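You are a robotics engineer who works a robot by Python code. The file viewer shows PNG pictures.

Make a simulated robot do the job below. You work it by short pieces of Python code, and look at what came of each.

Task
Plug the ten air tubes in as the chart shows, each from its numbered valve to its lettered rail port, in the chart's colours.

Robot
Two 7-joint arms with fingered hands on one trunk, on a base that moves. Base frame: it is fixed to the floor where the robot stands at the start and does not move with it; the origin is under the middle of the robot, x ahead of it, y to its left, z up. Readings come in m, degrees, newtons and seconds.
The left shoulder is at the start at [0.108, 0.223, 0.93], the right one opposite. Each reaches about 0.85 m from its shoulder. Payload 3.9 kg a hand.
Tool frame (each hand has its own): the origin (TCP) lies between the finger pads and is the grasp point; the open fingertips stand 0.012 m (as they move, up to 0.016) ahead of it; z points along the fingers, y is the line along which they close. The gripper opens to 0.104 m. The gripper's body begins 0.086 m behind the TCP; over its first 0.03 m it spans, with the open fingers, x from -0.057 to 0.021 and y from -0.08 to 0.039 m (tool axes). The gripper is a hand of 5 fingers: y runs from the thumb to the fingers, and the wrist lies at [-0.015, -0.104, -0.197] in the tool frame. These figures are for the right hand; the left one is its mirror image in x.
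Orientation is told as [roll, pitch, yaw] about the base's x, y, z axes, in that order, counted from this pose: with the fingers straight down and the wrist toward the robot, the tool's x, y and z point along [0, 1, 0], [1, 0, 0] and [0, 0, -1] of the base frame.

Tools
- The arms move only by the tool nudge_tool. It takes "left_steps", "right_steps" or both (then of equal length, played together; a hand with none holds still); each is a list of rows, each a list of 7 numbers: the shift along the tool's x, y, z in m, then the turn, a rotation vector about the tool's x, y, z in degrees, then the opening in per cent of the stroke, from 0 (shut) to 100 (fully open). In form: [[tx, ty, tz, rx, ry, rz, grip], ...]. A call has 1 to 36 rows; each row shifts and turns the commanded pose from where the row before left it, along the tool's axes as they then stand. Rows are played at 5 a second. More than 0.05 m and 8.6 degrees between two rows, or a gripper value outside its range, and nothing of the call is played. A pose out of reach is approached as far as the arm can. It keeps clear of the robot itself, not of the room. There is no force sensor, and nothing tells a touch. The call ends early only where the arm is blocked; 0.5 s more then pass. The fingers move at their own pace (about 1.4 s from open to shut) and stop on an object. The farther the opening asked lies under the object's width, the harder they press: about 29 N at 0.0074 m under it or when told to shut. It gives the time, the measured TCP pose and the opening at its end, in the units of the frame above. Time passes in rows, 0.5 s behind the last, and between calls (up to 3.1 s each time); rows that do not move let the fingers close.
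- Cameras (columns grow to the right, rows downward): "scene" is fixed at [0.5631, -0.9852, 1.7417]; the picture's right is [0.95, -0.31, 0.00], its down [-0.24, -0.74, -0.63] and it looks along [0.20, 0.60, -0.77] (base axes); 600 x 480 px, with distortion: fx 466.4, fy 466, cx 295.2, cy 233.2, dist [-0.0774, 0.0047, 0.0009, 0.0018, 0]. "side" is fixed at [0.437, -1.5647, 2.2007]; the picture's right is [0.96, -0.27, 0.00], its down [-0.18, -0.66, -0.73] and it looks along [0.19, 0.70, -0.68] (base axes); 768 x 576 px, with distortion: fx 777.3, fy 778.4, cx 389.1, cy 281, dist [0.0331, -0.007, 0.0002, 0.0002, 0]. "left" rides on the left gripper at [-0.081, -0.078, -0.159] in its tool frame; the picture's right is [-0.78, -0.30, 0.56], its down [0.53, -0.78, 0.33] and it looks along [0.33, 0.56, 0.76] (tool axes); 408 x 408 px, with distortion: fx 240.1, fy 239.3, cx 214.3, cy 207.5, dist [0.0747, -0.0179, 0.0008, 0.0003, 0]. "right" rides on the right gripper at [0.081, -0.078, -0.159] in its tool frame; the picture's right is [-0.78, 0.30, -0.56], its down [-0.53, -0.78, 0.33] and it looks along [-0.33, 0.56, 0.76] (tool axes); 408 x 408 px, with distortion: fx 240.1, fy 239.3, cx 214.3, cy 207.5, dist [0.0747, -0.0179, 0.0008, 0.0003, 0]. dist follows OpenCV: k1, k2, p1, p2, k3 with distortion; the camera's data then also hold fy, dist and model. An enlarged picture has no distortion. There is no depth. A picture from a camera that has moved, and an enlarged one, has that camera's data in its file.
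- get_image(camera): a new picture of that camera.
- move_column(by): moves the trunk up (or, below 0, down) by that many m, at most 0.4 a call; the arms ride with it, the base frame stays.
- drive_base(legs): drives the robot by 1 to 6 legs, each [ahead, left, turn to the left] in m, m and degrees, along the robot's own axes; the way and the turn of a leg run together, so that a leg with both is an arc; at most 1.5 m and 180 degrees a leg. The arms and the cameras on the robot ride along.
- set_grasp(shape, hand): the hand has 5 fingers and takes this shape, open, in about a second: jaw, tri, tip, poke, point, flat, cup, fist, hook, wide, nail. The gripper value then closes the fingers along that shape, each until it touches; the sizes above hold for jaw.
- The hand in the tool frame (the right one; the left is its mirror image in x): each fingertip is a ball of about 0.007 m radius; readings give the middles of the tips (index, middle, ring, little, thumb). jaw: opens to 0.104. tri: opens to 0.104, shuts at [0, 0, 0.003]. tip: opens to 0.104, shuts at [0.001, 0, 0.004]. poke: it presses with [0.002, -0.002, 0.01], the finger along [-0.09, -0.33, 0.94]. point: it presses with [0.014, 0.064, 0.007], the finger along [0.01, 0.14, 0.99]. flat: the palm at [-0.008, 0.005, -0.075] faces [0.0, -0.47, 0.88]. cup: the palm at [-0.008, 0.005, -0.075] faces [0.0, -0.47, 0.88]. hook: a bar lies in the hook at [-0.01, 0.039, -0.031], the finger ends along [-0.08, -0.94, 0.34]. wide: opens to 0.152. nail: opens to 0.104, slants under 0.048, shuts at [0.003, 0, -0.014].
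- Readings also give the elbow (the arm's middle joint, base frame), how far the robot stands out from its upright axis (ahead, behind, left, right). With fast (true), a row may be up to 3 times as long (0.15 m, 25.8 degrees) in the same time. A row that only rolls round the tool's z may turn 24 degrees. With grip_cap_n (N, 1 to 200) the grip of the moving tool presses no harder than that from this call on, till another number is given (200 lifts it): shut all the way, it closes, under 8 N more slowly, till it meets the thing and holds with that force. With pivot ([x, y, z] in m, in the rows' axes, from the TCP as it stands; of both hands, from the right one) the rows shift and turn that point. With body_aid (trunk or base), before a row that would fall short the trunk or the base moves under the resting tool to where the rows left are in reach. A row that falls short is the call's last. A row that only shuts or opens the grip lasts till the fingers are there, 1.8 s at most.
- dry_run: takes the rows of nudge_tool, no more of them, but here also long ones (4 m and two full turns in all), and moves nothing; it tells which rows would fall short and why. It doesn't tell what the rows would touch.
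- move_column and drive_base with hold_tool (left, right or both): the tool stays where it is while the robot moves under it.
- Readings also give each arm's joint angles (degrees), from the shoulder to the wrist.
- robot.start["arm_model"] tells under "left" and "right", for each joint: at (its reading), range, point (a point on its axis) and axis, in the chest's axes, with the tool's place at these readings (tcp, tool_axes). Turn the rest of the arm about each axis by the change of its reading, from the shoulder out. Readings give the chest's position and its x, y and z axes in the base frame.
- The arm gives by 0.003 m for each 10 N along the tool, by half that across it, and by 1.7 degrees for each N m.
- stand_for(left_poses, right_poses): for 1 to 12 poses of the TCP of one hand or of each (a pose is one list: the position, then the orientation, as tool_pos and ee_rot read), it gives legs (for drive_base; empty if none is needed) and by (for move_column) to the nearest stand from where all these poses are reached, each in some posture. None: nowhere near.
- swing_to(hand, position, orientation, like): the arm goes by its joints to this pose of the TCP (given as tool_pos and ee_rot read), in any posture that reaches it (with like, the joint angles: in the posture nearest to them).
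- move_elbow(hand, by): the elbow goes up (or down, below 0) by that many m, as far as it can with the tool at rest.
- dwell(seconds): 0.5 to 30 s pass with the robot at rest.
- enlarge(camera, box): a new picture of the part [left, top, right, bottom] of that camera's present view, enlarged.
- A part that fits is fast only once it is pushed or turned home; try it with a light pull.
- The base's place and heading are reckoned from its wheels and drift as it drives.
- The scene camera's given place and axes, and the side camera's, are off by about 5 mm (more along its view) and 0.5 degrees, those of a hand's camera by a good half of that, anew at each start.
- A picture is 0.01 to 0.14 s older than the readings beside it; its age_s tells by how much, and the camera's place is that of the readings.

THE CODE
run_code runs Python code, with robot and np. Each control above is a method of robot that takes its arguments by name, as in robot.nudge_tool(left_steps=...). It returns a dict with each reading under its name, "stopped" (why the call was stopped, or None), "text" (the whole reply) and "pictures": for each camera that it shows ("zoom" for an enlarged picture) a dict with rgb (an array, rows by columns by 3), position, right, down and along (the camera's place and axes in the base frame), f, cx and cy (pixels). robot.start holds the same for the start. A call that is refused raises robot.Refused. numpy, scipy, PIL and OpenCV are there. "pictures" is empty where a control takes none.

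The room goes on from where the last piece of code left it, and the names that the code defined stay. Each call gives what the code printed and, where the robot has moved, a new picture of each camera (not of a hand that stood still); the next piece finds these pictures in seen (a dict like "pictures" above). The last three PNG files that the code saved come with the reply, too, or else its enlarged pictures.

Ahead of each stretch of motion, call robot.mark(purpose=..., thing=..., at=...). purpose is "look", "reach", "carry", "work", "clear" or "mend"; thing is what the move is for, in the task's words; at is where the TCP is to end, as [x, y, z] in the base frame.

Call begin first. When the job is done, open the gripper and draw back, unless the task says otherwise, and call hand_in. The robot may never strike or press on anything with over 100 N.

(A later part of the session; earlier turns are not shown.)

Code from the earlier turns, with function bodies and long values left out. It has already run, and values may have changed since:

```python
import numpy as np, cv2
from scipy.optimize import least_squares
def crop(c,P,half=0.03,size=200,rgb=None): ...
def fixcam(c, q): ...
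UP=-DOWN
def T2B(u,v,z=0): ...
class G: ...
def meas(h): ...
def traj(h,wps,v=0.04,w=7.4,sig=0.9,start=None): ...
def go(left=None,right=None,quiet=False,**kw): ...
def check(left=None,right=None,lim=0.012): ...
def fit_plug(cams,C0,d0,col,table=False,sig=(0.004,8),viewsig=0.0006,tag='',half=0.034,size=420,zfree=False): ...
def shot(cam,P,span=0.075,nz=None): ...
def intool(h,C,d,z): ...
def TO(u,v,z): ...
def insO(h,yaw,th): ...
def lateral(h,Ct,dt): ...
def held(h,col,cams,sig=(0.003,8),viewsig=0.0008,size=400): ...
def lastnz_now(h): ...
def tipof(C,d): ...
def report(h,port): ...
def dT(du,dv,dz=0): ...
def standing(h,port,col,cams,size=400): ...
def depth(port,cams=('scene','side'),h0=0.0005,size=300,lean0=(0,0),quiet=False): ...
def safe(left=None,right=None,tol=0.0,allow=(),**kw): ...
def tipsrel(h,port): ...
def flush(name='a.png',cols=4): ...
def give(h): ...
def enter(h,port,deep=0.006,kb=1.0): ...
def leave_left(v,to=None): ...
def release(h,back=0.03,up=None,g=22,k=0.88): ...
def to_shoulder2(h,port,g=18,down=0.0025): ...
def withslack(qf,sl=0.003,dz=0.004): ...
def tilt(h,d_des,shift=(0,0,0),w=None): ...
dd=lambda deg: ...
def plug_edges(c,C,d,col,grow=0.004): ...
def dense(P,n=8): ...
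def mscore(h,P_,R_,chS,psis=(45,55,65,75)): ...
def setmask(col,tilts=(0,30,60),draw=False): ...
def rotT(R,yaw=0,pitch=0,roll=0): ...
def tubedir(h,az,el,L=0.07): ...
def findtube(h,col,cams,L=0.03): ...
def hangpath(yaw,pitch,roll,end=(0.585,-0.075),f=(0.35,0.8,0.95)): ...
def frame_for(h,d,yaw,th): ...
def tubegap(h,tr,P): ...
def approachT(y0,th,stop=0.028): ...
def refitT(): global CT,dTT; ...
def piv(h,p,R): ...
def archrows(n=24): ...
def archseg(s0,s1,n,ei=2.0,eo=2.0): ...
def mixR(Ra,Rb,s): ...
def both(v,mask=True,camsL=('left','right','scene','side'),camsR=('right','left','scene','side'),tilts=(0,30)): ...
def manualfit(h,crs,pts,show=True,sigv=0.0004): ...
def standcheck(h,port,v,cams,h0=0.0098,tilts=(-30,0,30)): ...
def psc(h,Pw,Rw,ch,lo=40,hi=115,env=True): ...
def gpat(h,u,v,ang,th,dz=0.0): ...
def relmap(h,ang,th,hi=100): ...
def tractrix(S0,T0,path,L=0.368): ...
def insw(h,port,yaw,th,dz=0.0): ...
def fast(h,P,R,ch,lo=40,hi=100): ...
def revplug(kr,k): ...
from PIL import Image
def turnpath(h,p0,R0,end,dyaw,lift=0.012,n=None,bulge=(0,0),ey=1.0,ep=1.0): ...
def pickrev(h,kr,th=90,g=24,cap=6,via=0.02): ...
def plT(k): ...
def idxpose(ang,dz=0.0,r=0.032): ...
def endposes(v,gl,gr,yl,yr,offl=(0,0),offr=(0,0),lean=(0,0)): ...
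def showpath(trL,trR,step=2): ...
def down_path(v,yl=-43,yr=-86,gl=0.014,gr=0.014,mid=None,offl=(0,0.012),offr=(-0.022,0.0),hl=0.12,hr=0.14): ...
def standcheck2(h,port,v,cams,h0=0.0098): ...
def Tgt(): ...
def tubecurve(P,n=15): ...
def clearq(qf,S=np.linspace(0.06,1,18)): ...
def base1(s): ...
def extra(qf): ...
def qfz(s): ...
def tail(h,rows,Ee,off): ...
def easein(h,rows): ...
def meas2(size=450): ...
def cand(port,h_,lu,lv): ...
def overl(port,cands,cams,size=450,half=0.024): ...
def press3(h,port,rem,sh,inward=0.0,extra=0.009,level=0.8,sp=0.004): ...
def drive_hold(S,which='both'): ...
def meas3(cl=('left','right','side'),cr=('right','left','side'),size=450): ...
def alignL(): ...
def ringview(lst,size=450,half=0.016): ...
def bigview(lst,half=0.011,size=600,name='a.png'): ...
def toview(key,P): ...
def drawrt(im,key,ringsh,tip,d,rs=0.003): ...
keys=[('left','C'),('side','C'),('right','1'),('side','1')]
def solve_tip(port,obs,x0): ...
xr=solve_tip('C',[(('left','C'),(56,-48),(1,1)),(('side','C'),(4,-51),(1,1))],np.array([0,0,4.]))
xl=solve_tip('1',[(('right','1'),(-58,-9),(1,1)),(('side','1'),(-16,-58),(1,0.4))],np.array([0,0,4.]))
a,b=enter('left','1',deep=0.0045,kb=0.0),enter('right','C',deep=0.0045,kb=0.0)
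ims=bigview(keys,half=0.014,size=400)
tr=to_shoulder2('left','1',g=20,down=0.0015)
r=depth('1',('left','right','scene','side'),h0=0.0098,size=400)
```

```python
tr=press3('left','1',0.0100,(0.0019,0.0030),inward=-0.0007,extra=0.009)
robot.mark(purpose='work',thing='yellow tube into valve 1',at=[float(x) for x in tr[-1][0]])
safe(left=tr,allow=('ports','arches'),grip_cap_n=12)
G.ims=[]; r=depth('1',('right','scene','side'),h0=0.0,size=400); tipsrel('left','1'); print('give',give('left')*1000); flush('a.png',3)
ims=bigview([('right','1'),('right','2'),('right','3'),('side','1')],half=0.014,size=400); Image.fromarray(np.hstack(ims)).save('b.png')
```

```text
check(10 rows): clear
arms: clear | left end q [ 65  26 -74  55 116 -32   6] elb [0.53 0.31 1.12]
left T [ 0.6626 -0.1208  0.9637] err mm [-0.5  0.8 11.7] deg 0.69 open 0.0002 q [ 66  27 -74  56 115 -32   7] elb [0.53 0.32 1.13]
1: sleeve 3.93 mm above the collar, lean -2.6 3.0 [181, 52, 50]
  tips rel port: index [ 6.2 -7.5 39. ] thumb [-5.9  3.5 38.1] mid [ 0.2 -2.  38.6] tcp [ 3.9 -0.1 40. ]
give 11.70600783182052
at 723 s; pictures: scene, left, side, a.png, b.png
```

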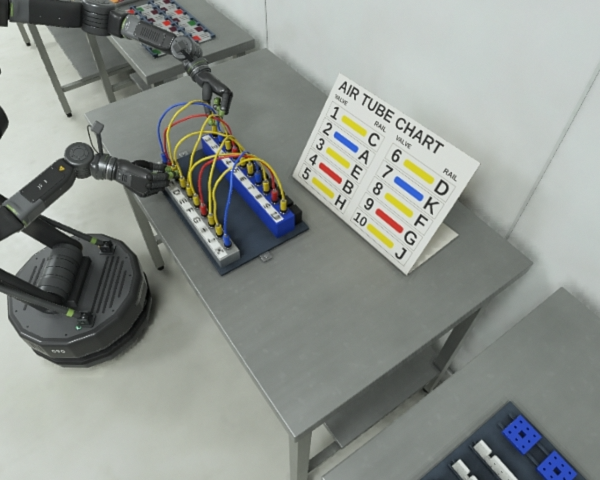

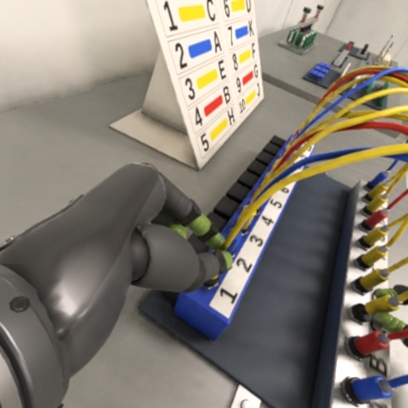

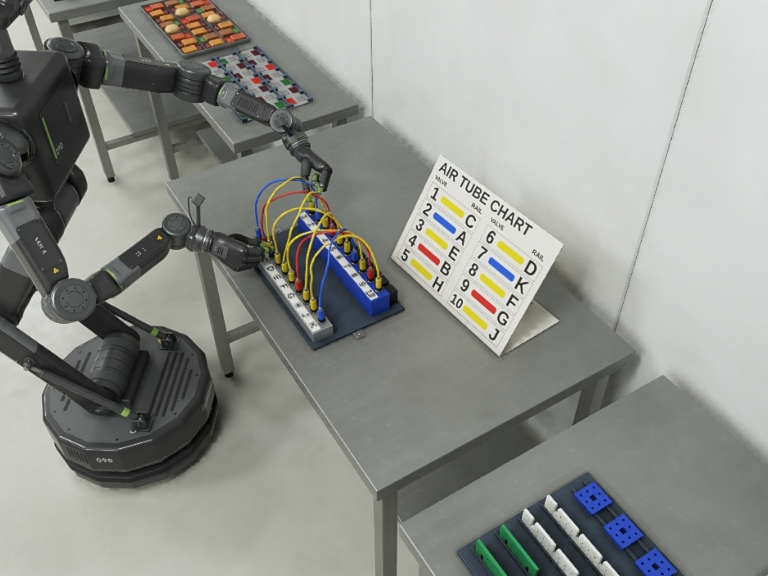

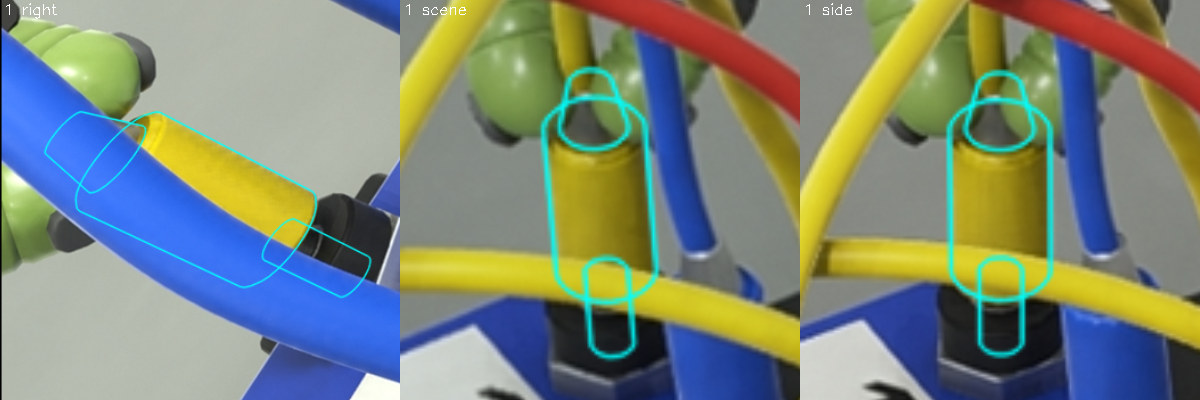

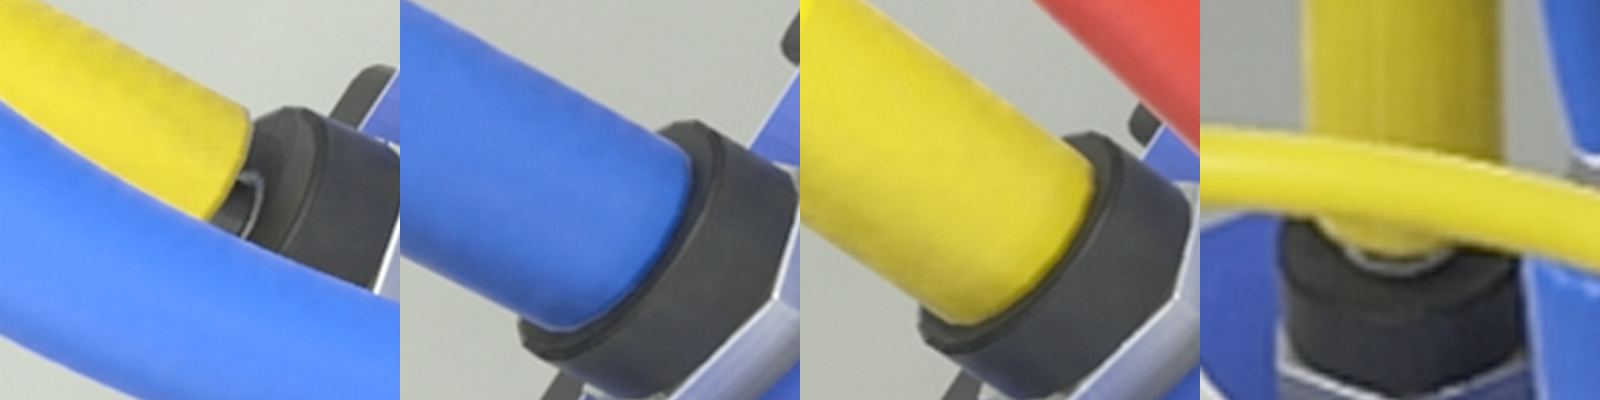

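```python
p,R=G.cmd['left']; s=dT(-0.0018,0.0022)
rows=[(p+UP*0.002+s*0.3,R,0),(p+UP*0.0025+s*0.7,R,0),(p+UP*0.0015+s,R,0),(p+s,R,0)]
robot.mark(purpose='work',thing='yellow tube into valve 1',at=[float(x) for x in rows[-1][0]])
go(left=rows)
G.ims=[]; r=depth('1',('right','scene','side'),h0=0.0,size=400); tipsrel('left','1'); print('give',give('left')*1000); flush('a.png',3)
ims=bigview([('right','1'),('right','2'),('right','3'),('side','1')],half=0.014,size=400); Image.fromarray(np.hstack(ims)).save('b.png')
```

```text
left T [ 0.6622 -0.1189  0.9584] err mm [1.  1.  6.4] deg 0.54 open 0.0002 q [ 65  28 -74  58 115 -32   8] elb [0.53 0.32 1.12]
1: sleeve -0.08 mm above the collar, lean 0.2 0.5 [196, 42, 43]
  tips rel port: index [ 5.9 -5.6 33.6] thumb [-5.4  4.2 32.1] mid [ 0.2 -0.7 32.9] tcp [ 3.5  1.8 34.6]
give 6.3641247477869145
at 724 s; pictures: scene, left, side, a.png, b.png
```

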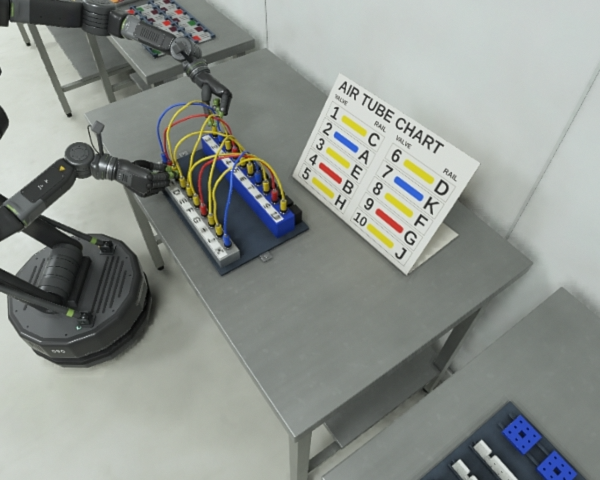

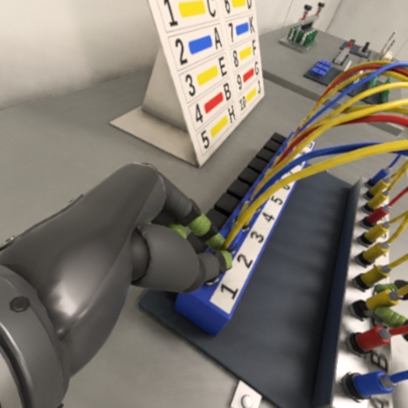

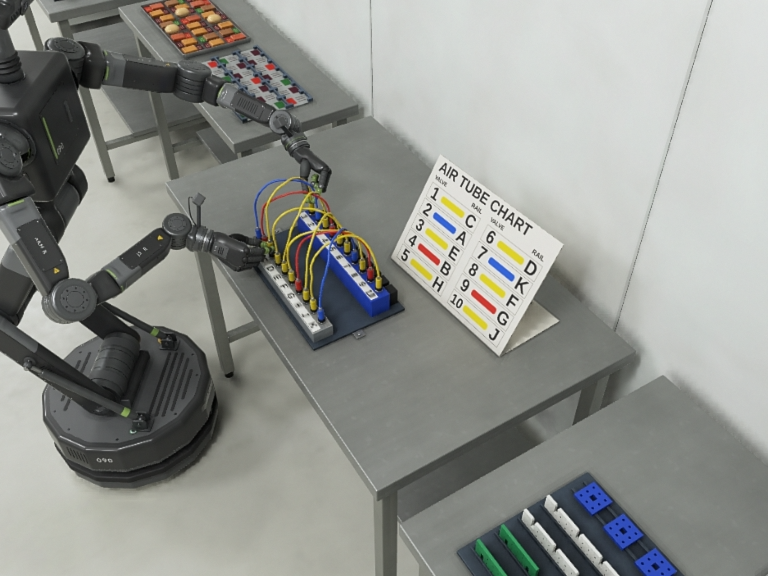

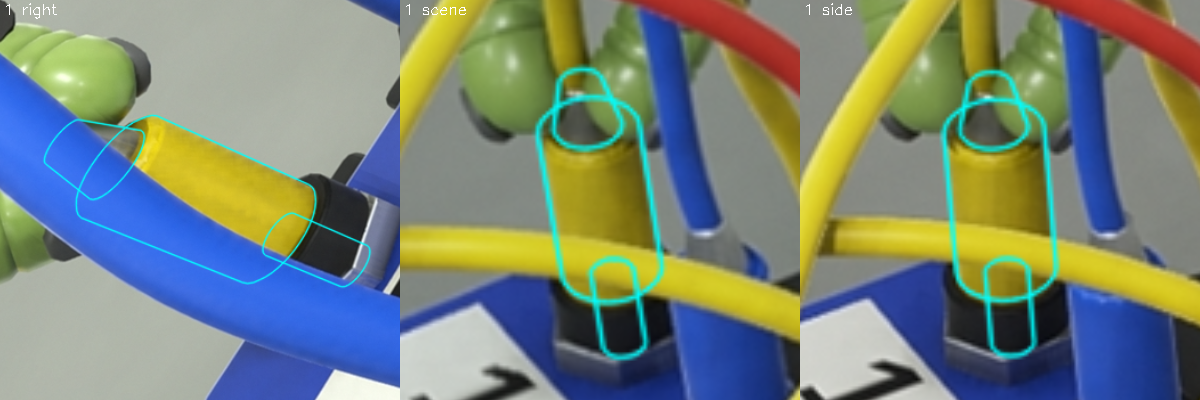

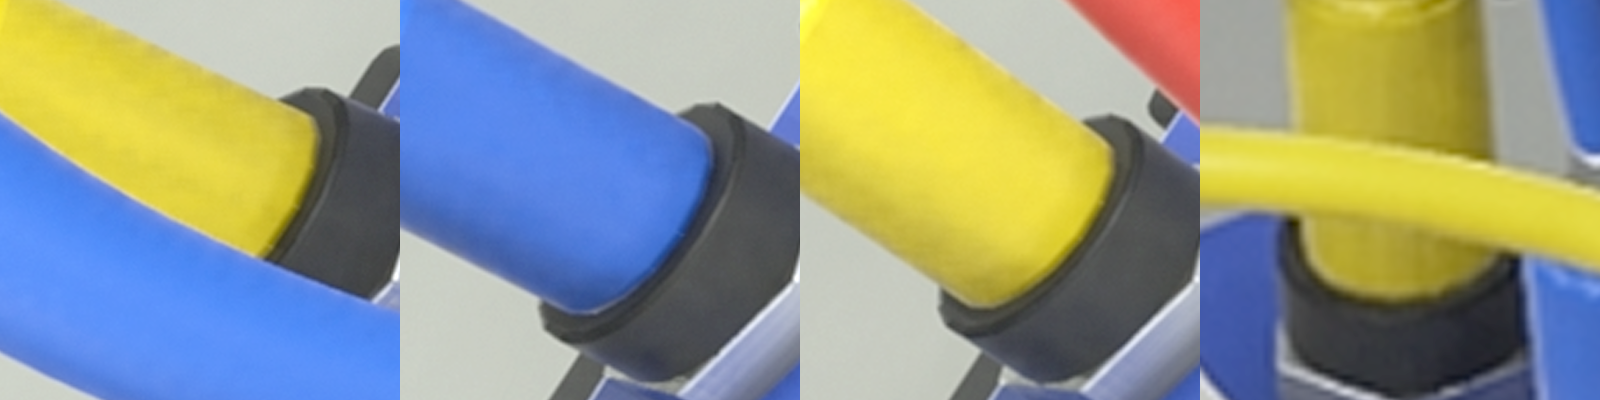

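```python
tl=leave_left('1',(TO(0.69,-0.06,0.99),insO('left',-56,50),24))
robot.mark(purpose='clear',thing='yellow tube in valve 1',at=[float(x) for x in tl[-1][0]])
safe(left=tl,allow=('ports','arches'),grip_cap_n=6); G.done.add('1')
G.ims=[]; held('right','Y',('right','left'),sig=(0.002,5),size=450); lateral('right',*G.inh['right']); report('right','C'); flush('a.png',2)
ims=bigview([('left','C'),('side','C')],half=0.014,size=400); Image.fromarray(np.hstack(ims)).save('b.png')
```

```text
check(10 rows): clear
arms: clear | left end q [ 69  29 -67  43 125 -58 -13] elb [0.54 0.32 1.14]
left T [ 0.6902 -0.0416  0.9902] err mm [-0.4  1.8  0.2] deg 0.11 open 0.0246 q [ 67  30 -64  45 123 -58 -12] elb [0.53 0.34 1.14]
right in hand [ 2.  -2.1  6.1] theta 67.4 side -0.3 dirT [-0.018 -0.004 -1.   ] sd [0.6 0.7 0.7 0.7 0.7] shift [[-0.4, -0.9], [0.1, 1.3]] [168, 147]
  plug against the tips: outward 2.8, along -0.9, across -1.0 mm
  right -> C: tip off (u,v) -0.29 0.74, height -1.61 mm; lean -1.1 -0.2 deg
at 727 s; pictures: scene, left, side, a.png, b.png
```

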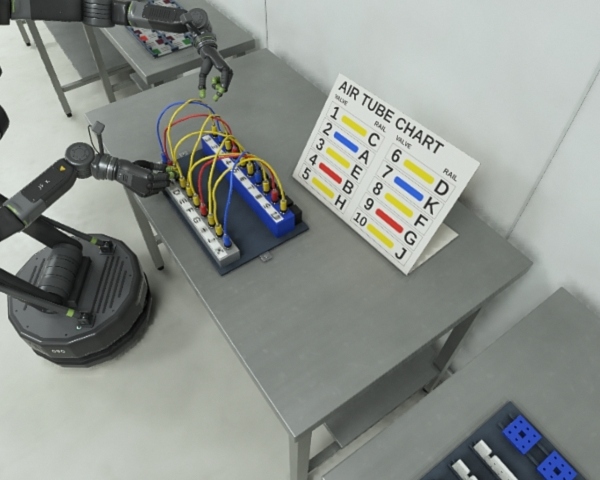

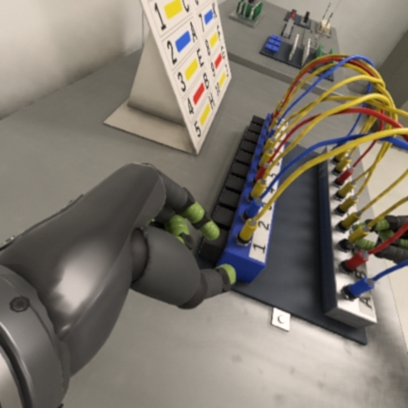

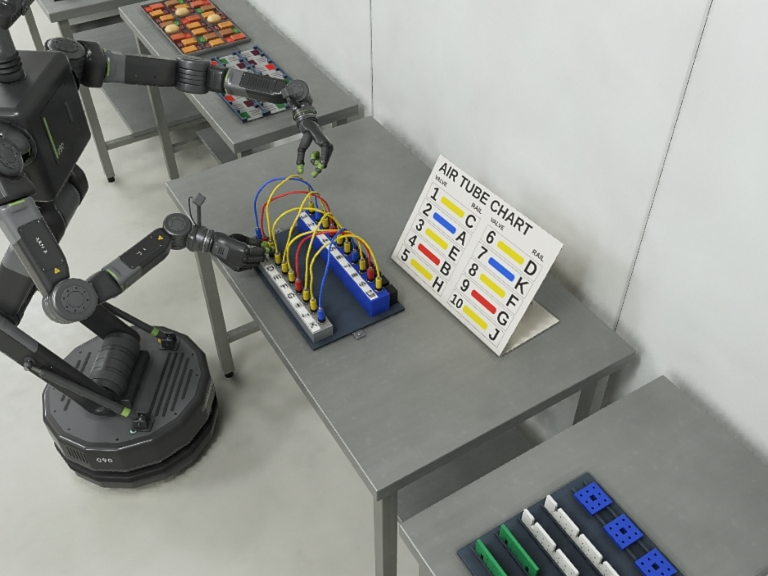

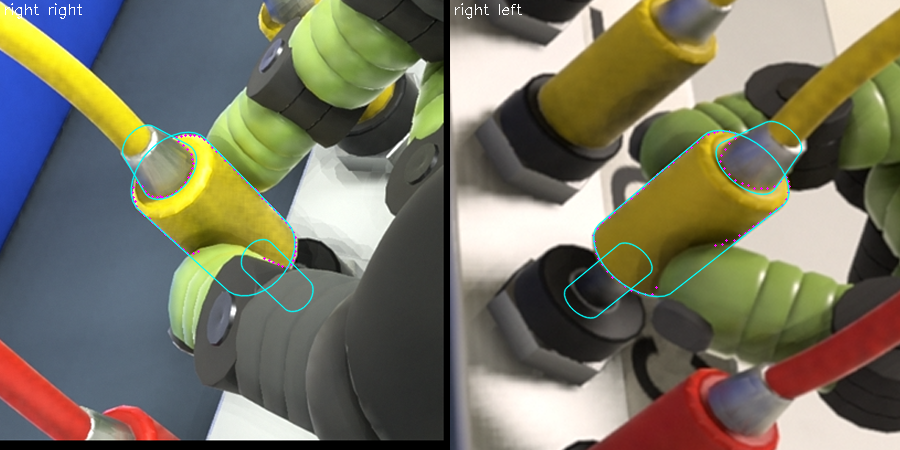

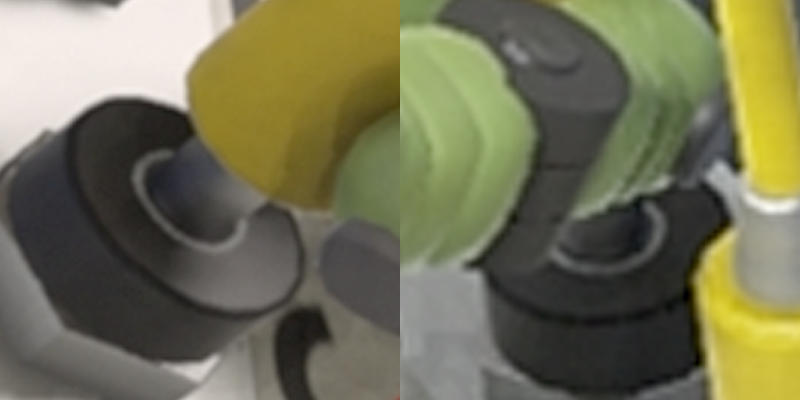

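```python
tr=to_shoulder2('right','C',g=18,down=0.002)
robot.mark(purpose='work',thing='yellow tube into port C',at=[float(x) for x in tr[-1][0]])
safe(right=tr,allow=('ports','arches'),grip_cap_n=6)
G.ims=[]; G.tubemask=None
r=depth('C',('right','left'),h0=0.0098,size=450); G.plug['right']=(r[2],r[3])
standing('right','C','Y',('right','left'),size=450); print(G.inh['right']); tipsrel('right','C'); flush('a.png',2)
```

```text
check(9 rows): right ports itip 5.8mm@3; right ports idip 4.3mm@4; right arches idip 6.8mm@7; right arches itip 11.1mm@6
arms: clear | right end q [ 30  30 -58 105 -26 -64 149] elb [ 0.03 -0.22  0.99]
right T [ 0.5061 -0.1998  0.9429] err mm [-0.5  3.  -0.7] deg 0.20 open 0.0179 q [ 29  29 -57 105 -27 -64 148] elb [ 0.03 -0.22  0.99]
C: sleeve 10.73 mm above the collar, lean 1.5 0.4 [185, 126]
  right -> C: tip off (u,v) 1.23 0.79, height -0.65 mm; lean 1.7 0.4 deg
  plug against the tips: outward -3.7, along -2.7, across 0.6 mm
   [159, 129] [[-0.0, -0.2], [-0.0, 0.3]]
(array([-0.0152,  0.0002,  0.0067]), array([-0.9037, -0.0149,  0.4279]))
  tips rel port: index [  5.  -15.3  41.4] thumb [ 2.2 18.1 40.3] mid [ 3.6  1.4 40.8] tcp [ 0.4  1.1 41.2]
at 730 s; pictures: scene, right, side, a.png
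```

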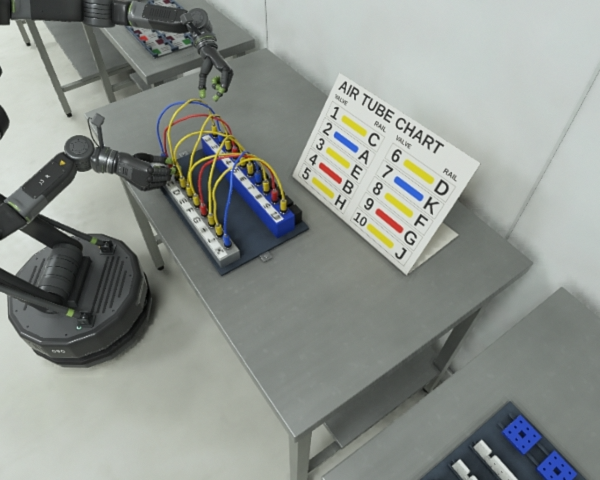

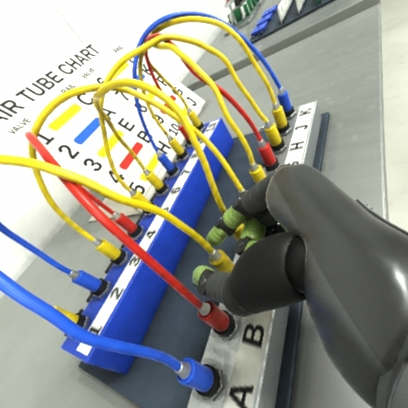

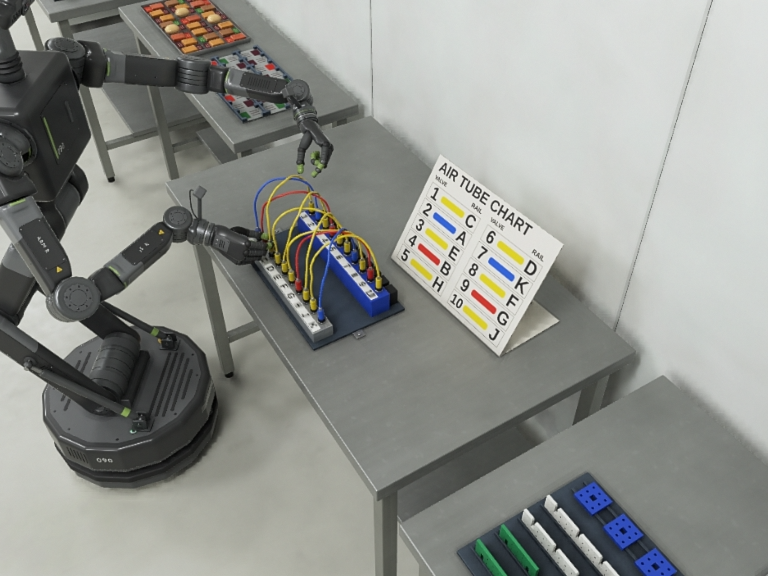

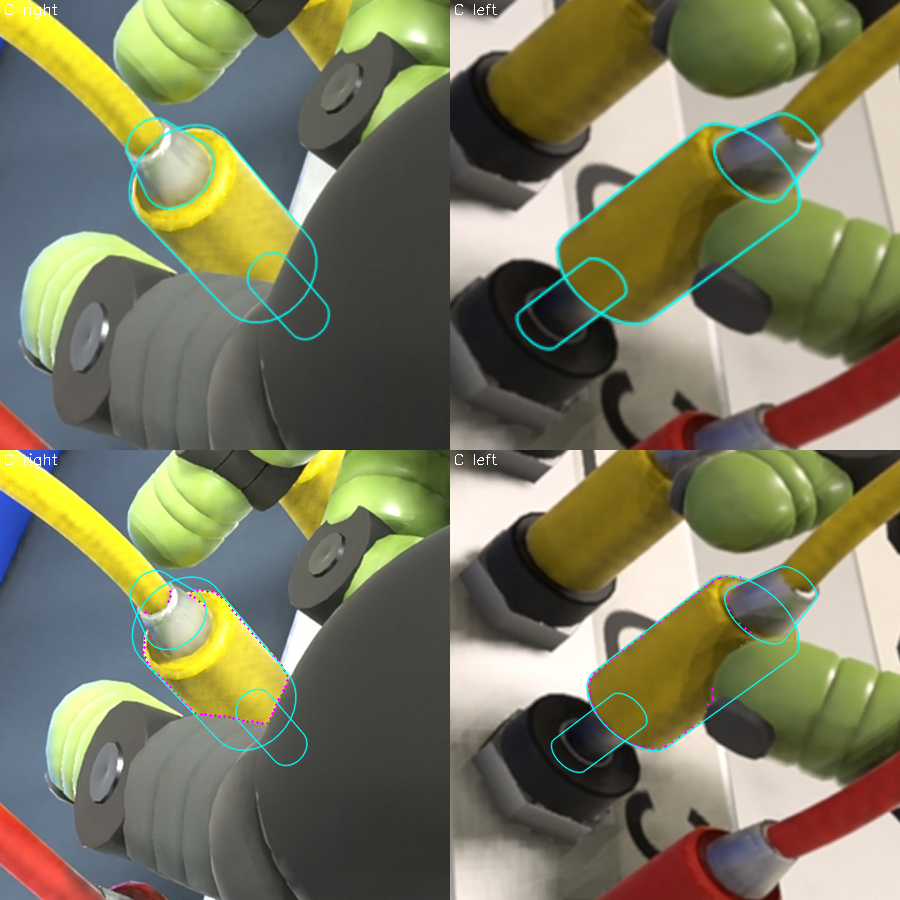

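```python
C0,d0=cand('C',9.8,2.5,0.4); G.ims=[]
zs=[shot(c,C0,0.07,nz=lastnz_now(c)) for c in ('right','left')]
# start the right view from the offset seen in the overlay
zs[0]=fixcam(zs[0],np.r_[-0.0008,-0.0010,0,0,0,0])
C,d=fit_plug(zs,C0,d0,'Y',sig=(0.0015,5),viewsig=0.0012,size=500,half=0.03,tag='C'); print((G.fit['shift']*1000).round(1),G.fit['n'])
G.plug['right']=(C,d); report('right','C')
inh_=intool('right',C,d,fixcam(zs[0],np.r_[G.fit['shift'][0],0,0,0,0])); print(inh_); flush('a.png',2)
```

```text
[[ 0.6 -0.5]
 [-0.3  0.7]] [183, 130]
  right -> C: tip off (u,v) 0.70 0.51, height -1.70 mm; lean 1.8 0.7 deg
(array([-0.0171, -0.0003,  0.0069]), array([-0.903 , -0.0198,  0.4293]))
at 730 s; pictures: a.png
```

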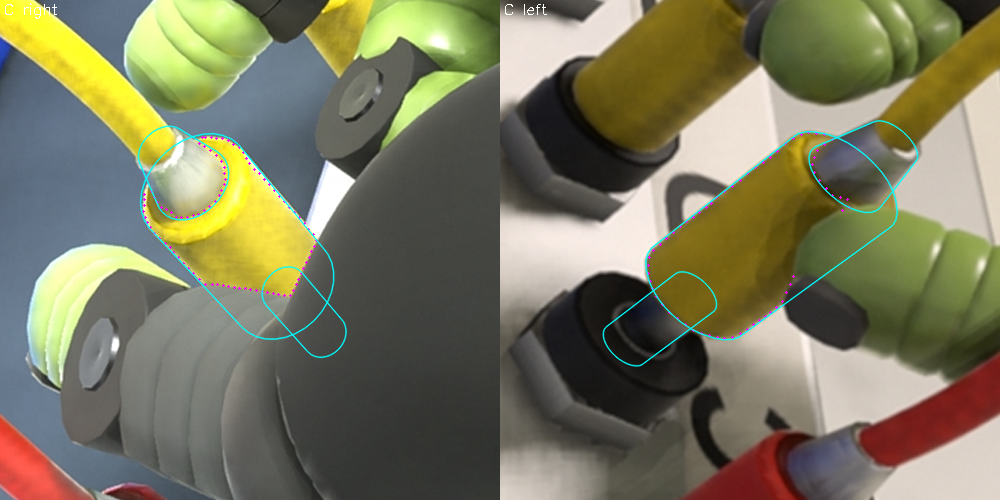

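```python
G.inh['right']=inh_
tr=press3('right','C',0.0098,(-0.0011,0.0002),inward=0.0,extra=0.009)
robot.mark(purpose='work',thing='yellow tube into port C',at=[float(x) for x in tr[-1][0]])
safe(right=tr,allow=('ports','arches'),grip_cap_n=12)
G.ims=[]
for p_ in ('C','D','B'): depth(p_,('left',),h0=0.0005,size=420)
tipsrel('right','C'); print('give',give('right')*1000); flush('a.png',3)
ims=bigview([('left','C'),('left','D'),('left','B')],half=0.014,size=420); Image.fromarray(np.hstack(ims)).save('b.png')
```

```text
check(10 rows): right arches idip 9.7mm@0; right ports itip 8.8mm@8; right ports idip 6.9mm@9
arms: clear | right end q [ 29  30 -57 104 -26 -62 150] elb [ 0.02 -0.22  0.99]
STOPPED None 0.012784979742730023 t: 733.4
left_tool_pos: [0.6733, 0.1535, 0.9891]
left_ee_rot: [-50.2, 0.1, -38.3]
left_opening: 0.0246
left_shape: tip
left_fingertips: [[0.0, 0.0201, 0.003], [0.0083, -0.004, -0.0467], [0.0246, -0.0072, -0.0561], [0.0365, -0.0082, -0.062], [-0.0004, -0.0201, 0.0028]]
left_joint angles: [67.3, 29.7, -64.3, 44.9, 122.8, -58.3, -11.7]
left_elbow: [0.4166, 0.4707, 1.1367]
right_tool_pos: [0.5376, -0.0518, 0.9411]
right_ee_rot: [67.3, 0.8, -70.0]
right_opening: 0.0
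right_shape: tip
right_fingertips: [[0.0008, 0.0066, 0.0049], [-0.0088, -0.0039, -0.0583], [-0.0249, -0.0052, -0.0653], [-0.0373, -0.0055, -0.0708], [-0.0023, -0.0059, 0.0038]]
right_joint angles: [28.5, 29.7, -56.9, 104.9, -26.6, -62.9, 150.2]
right_elbow: [0.0884, -0.2042, 0.9891]
right joints allow a turn about the tool's z of: [130.0, -220.0]
trunk travel left (down, up): [-0.358, 0.033]
robot x, y, heading: [0.0379, 0.1965, -16.7]
stands out: [0.69, 0.328, 0.444, 0.444]
chest position: [0.0116, 0.2064, 1.2435]
chest axes: [[0.9583, -0.2856, -0.0048], [0.2856, 0.9583, -0.001], [0.0049, -0.0005, 1.0]]
left T [ 0.6892 -0.0404  0.9887] err mm [-1.7  2.7 -1.3] deg 0.08 open 0.0246 q [ 67  30 -64  45 123 -58 -12] elb [0.53 0.34 1.14]
right T [ 0.5023 -0.2003  0.9401] err mm [ 0.7  4.  11.1] deg 1.11 open 0.0 q [ 28  30 -57 105 -27 -63 150] elb [ 0.03 -0.22  0.99]
Traceback (most recent call last):
  File "code460", line 4, in <module>
    safe(right=tr,allow=('ports','arches'),grip_cap_n=12)
    ~~~~^^^^^^^^^^^^^^^^^^^^^^^^^^^^^^^^^^^^^^^^^^^^^^^^^
RuntimeError: stopped
at 733 s; pictures: scene, right, side
```

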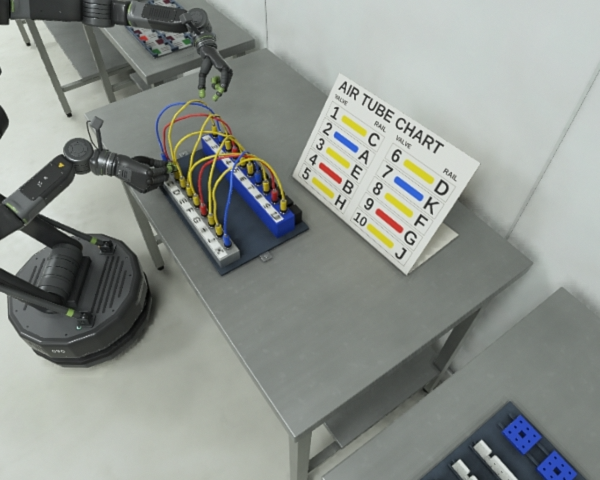

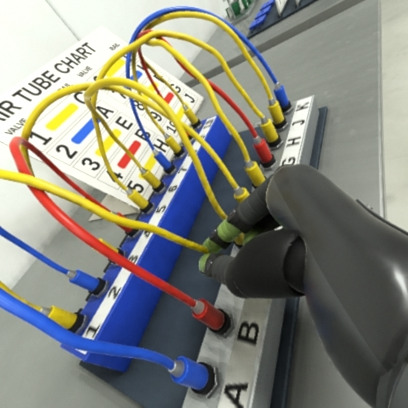

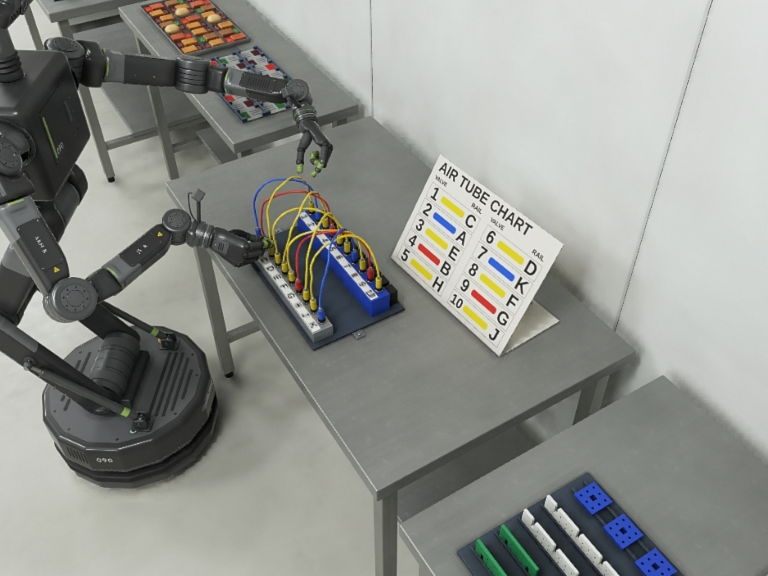

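```python
G.cmd['right']=(tr[-1][0].copy(),tr[-1][1].copy()); G.cmd['left']=(tl[-1][0].copy(),tl[-1][1].copy())
G.ims=[]
depth('C',('left',),h0=0.004,size=500); depth('D',('left',),h0=0.0,size=500); depth('C',('side',),h0=0.004,size=500)
tipsrel('right','C'); print('give',give('right')*1000); flush('a.png',3)
ims=[]
for c in ('left','side','scene','right'):
    z=shot(c,G.po['C']+UP*0.025,0.07,nz=lastnz_now(c)); ims.append(crop(z,G.po['C']+UP*0.022,0.028,450,(255*(z['rgb']/255.)**0.75).astype(np.uint8)))
Image.fromarray(np.hstack(ims)).save('b.png')
```

```text
C: sleeve -0.28 mm above the collar, lean 3.0 3.2 [133]
D: sleeve -0.79 mm above the collar, lean 4.3 4.5 [151]
C: sleeve -2.35 mm above the collar, lean -12.0 -3.9 [49]
  tips rel port: index [ 1.7 -5.7 37.1] thumb [-1.   6.7 34.9] mid [ 0.3  0.5 36. ] tcp [-3.4  0.6 38.4]
give 11.102958309862633
at 733 s; pictures: a.png, b.png
```

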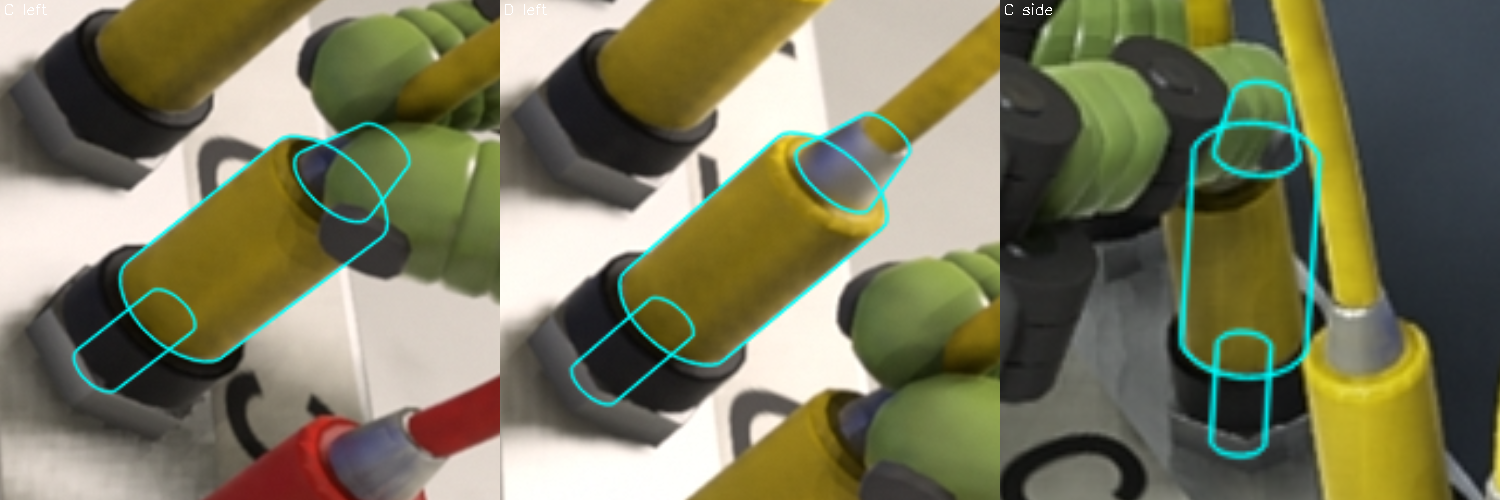

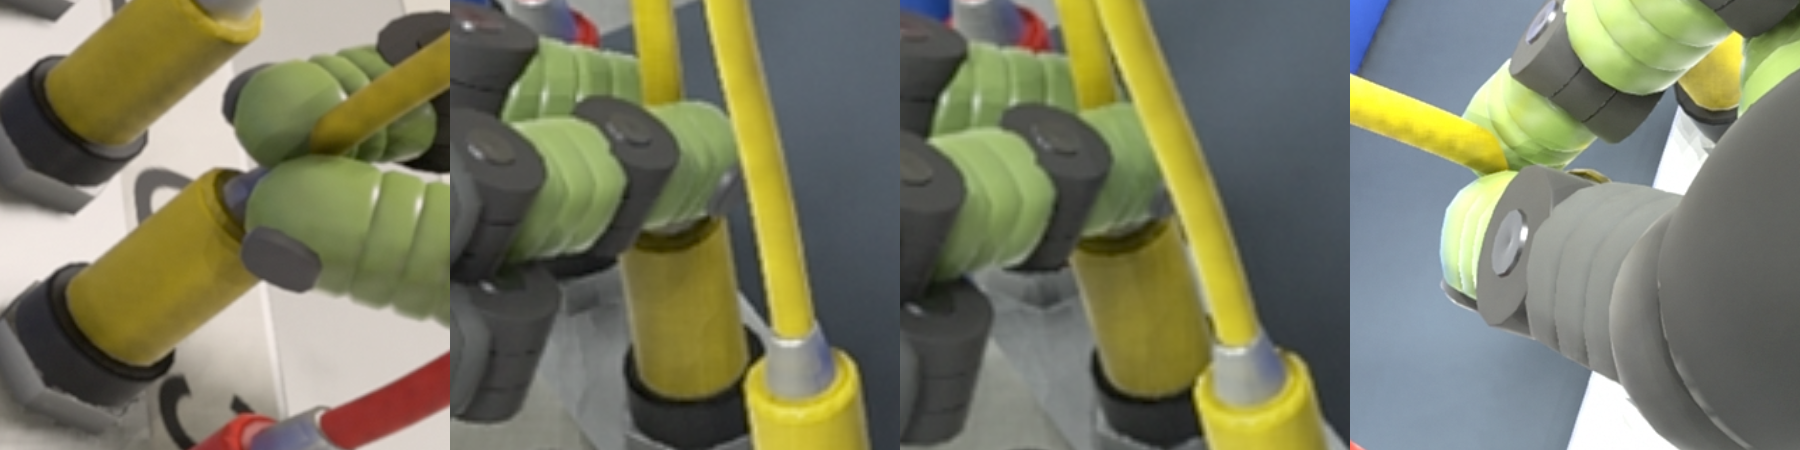

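```python
a_=bigview([('left','C'),('left','D'),('left','B')],half=0.014,size=450); b_=bigview([('side','C'),('side','D'),('side','G')],half=0.014,size=450)
Image.fromarray(np.vstack([np.hstack(a_),np.hstack(b_)])).save('b.png')
```

```text
at 733 s; pictures: b.png
```

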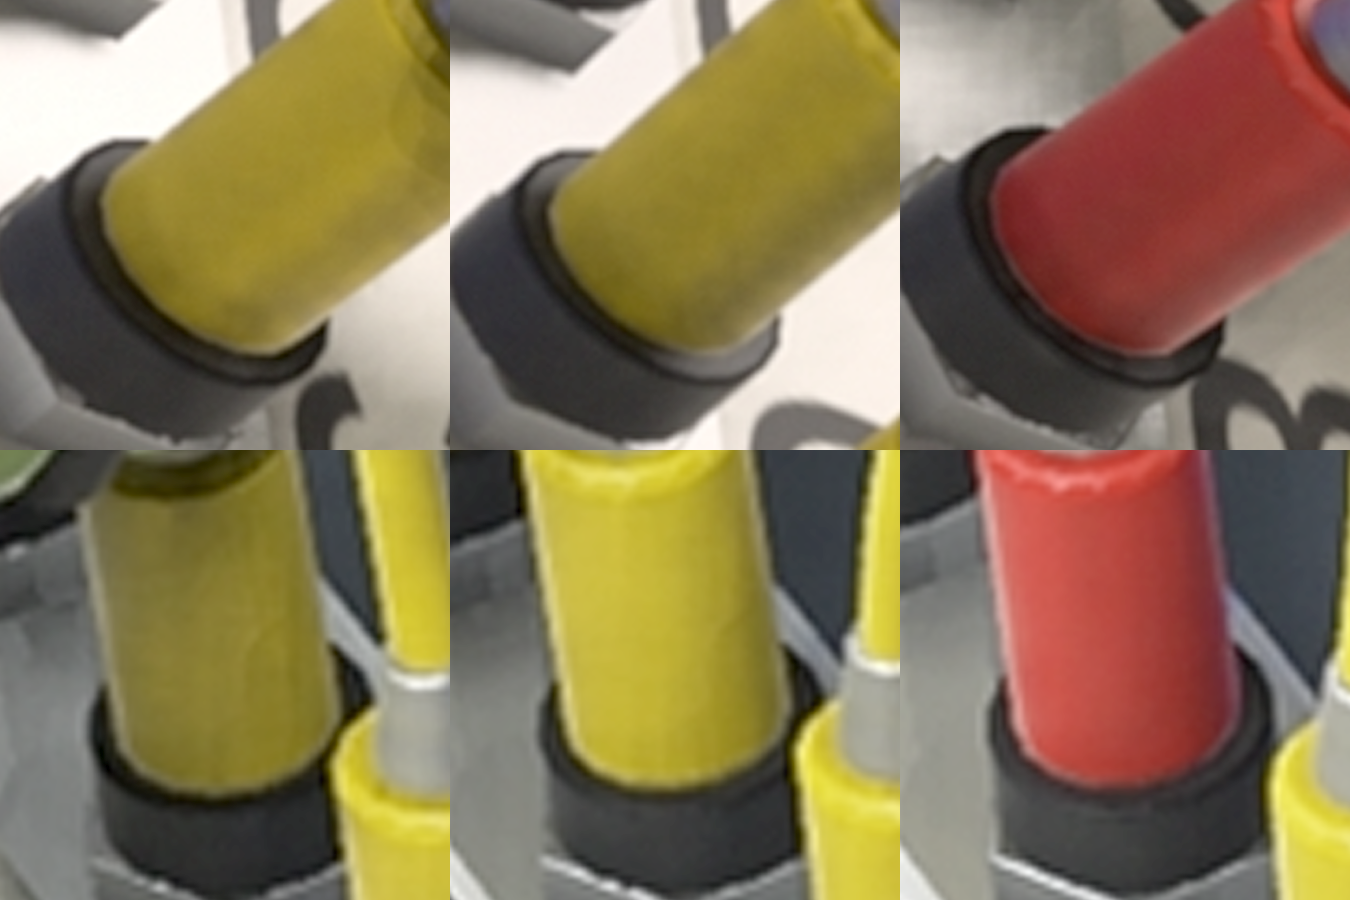

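```python
G.done.add('C')
trr,st,pb=release('right',g=18)
p1,R,_=st
pm,_=meas('right')
# tips now stand 36 mm over the port; take them to 17 mm, on the sleeve
pd=p1-UP*0.0185+dT(0.0008,0)
tr=trr+traj('right',[(pd,R,18,0.007)],sig=0.5,start=st)+[(pd,R,0)]*3
G.done.discard('C'); check(right=tr)
robot.mark(purpose='work',thing='light pull on the yellow tube in port C',at=[float(x) for x in pd])
safe(right=tr,allow=('ports','arches'),grip_cap_n=8); G.done.add('C')
tipsrel('right','C'); g0=give('right'); print('give',g0*1000, G.r['right_fingertips'][0],G.r['right_fingertips'][4])
a_=bigview([('left','C'),('side','C')],half=0.02,size=450); Image.fromarray(np.hstack(a_)).save('b.png')
```

```text
check(12 rows): right ports itip 8.5mm@8; right ports idip 5.3mm@8; right arches idip 10.0mm@6; right rail rpip 9.6mm@8
check(12 rows): right ports itip 8.5mm@8; right ports idip 5.3mm@8; right arches idip 10.0mm@6; right rail rpip 9.6mm@8
arms: clear | right end q [ 29  29 -58 102 -27 -62 152] elb [ 0.02 -0.22  0.99]
right T [ 0.5032 -0.2002  0.9212] err mm [0.8 1.5 0.9] deg 0.14 open 0.0101 q [ 27  29 -57 103 -28 -62 151] elb [ 0.02 -0.21  0.99]
  tips rel port: index [  2.1 -12.3  17.9] thumb [ 0.2 11.9 19. ] mid [ 1.1 -0.2 18.5] tcp [-2.5  0.8 19.5]
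give 0.9162452924862396 [0.0005, 0.0133, 0.0043] [0.0006, -0.011, 0.0031]
at 738 s; pictures: scene, right, side, b.png
```

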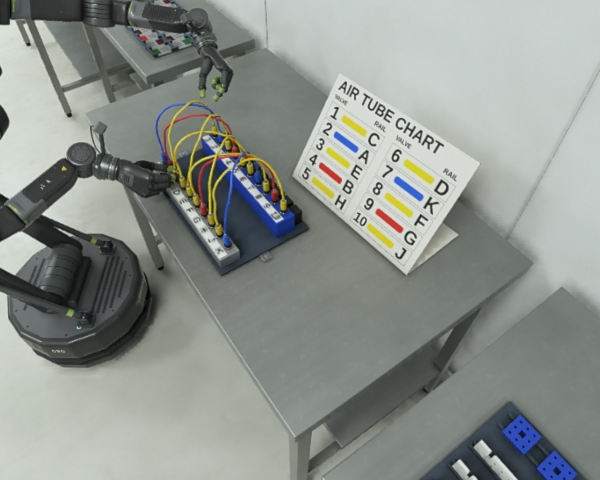

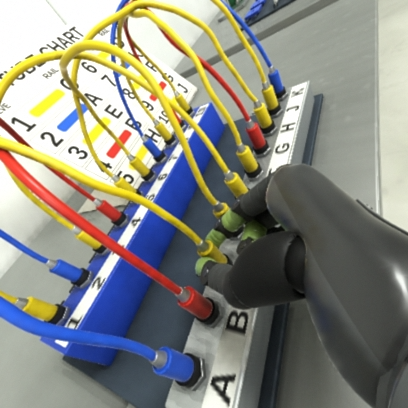

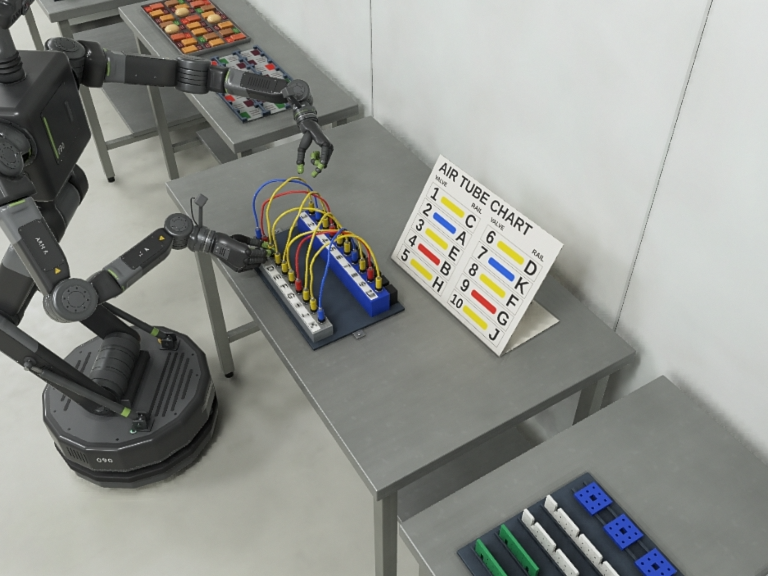

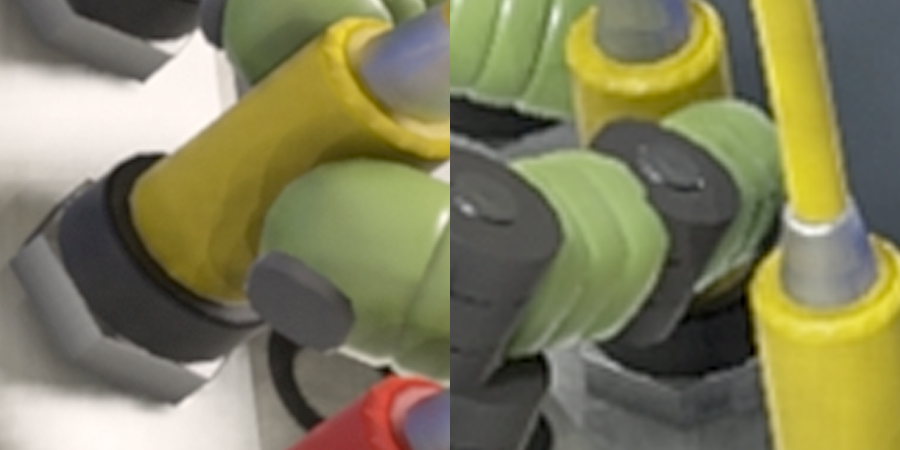

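```python
p,R=G.cmd['right']
go(right=[(p+UP*0.002,R,0),(p+UP*0.004,R,0)],grip_cap_n=8)
tipsrel('right','C'); print('give',give('right')*1000, G.r['right_fingertips'][0],G.r['right_fingertips'][4])
b_=bigview([('left','C'),('side','C')],half=0.02,size=450); Image.fromarray(np.vstack([np.hstack(a_),np.hstack(b_)])).save('b.png')
```

```text
right T [ 0.502  -0.1982  0.9221] err mm [-0.8  3.1 -2.2] deg 0.29 open 0.0097 q [ 28  29 -58 103 -27 -63 151] elb [ 0.03 -0.21  0.99]
  tips rel port: index [  0.5 -11.3  19.6] thumb [-1.8 13.3 17.8] mid [-0.6  1.  18.7] tcp [-3.6  2.8 20.4]
give -2.1820412995747773 [0.0011, 0.0142, 0.0035] [-0.0017, -0.0104, 0.0031]
at 738 s; pictures: scene, side, b.png
```

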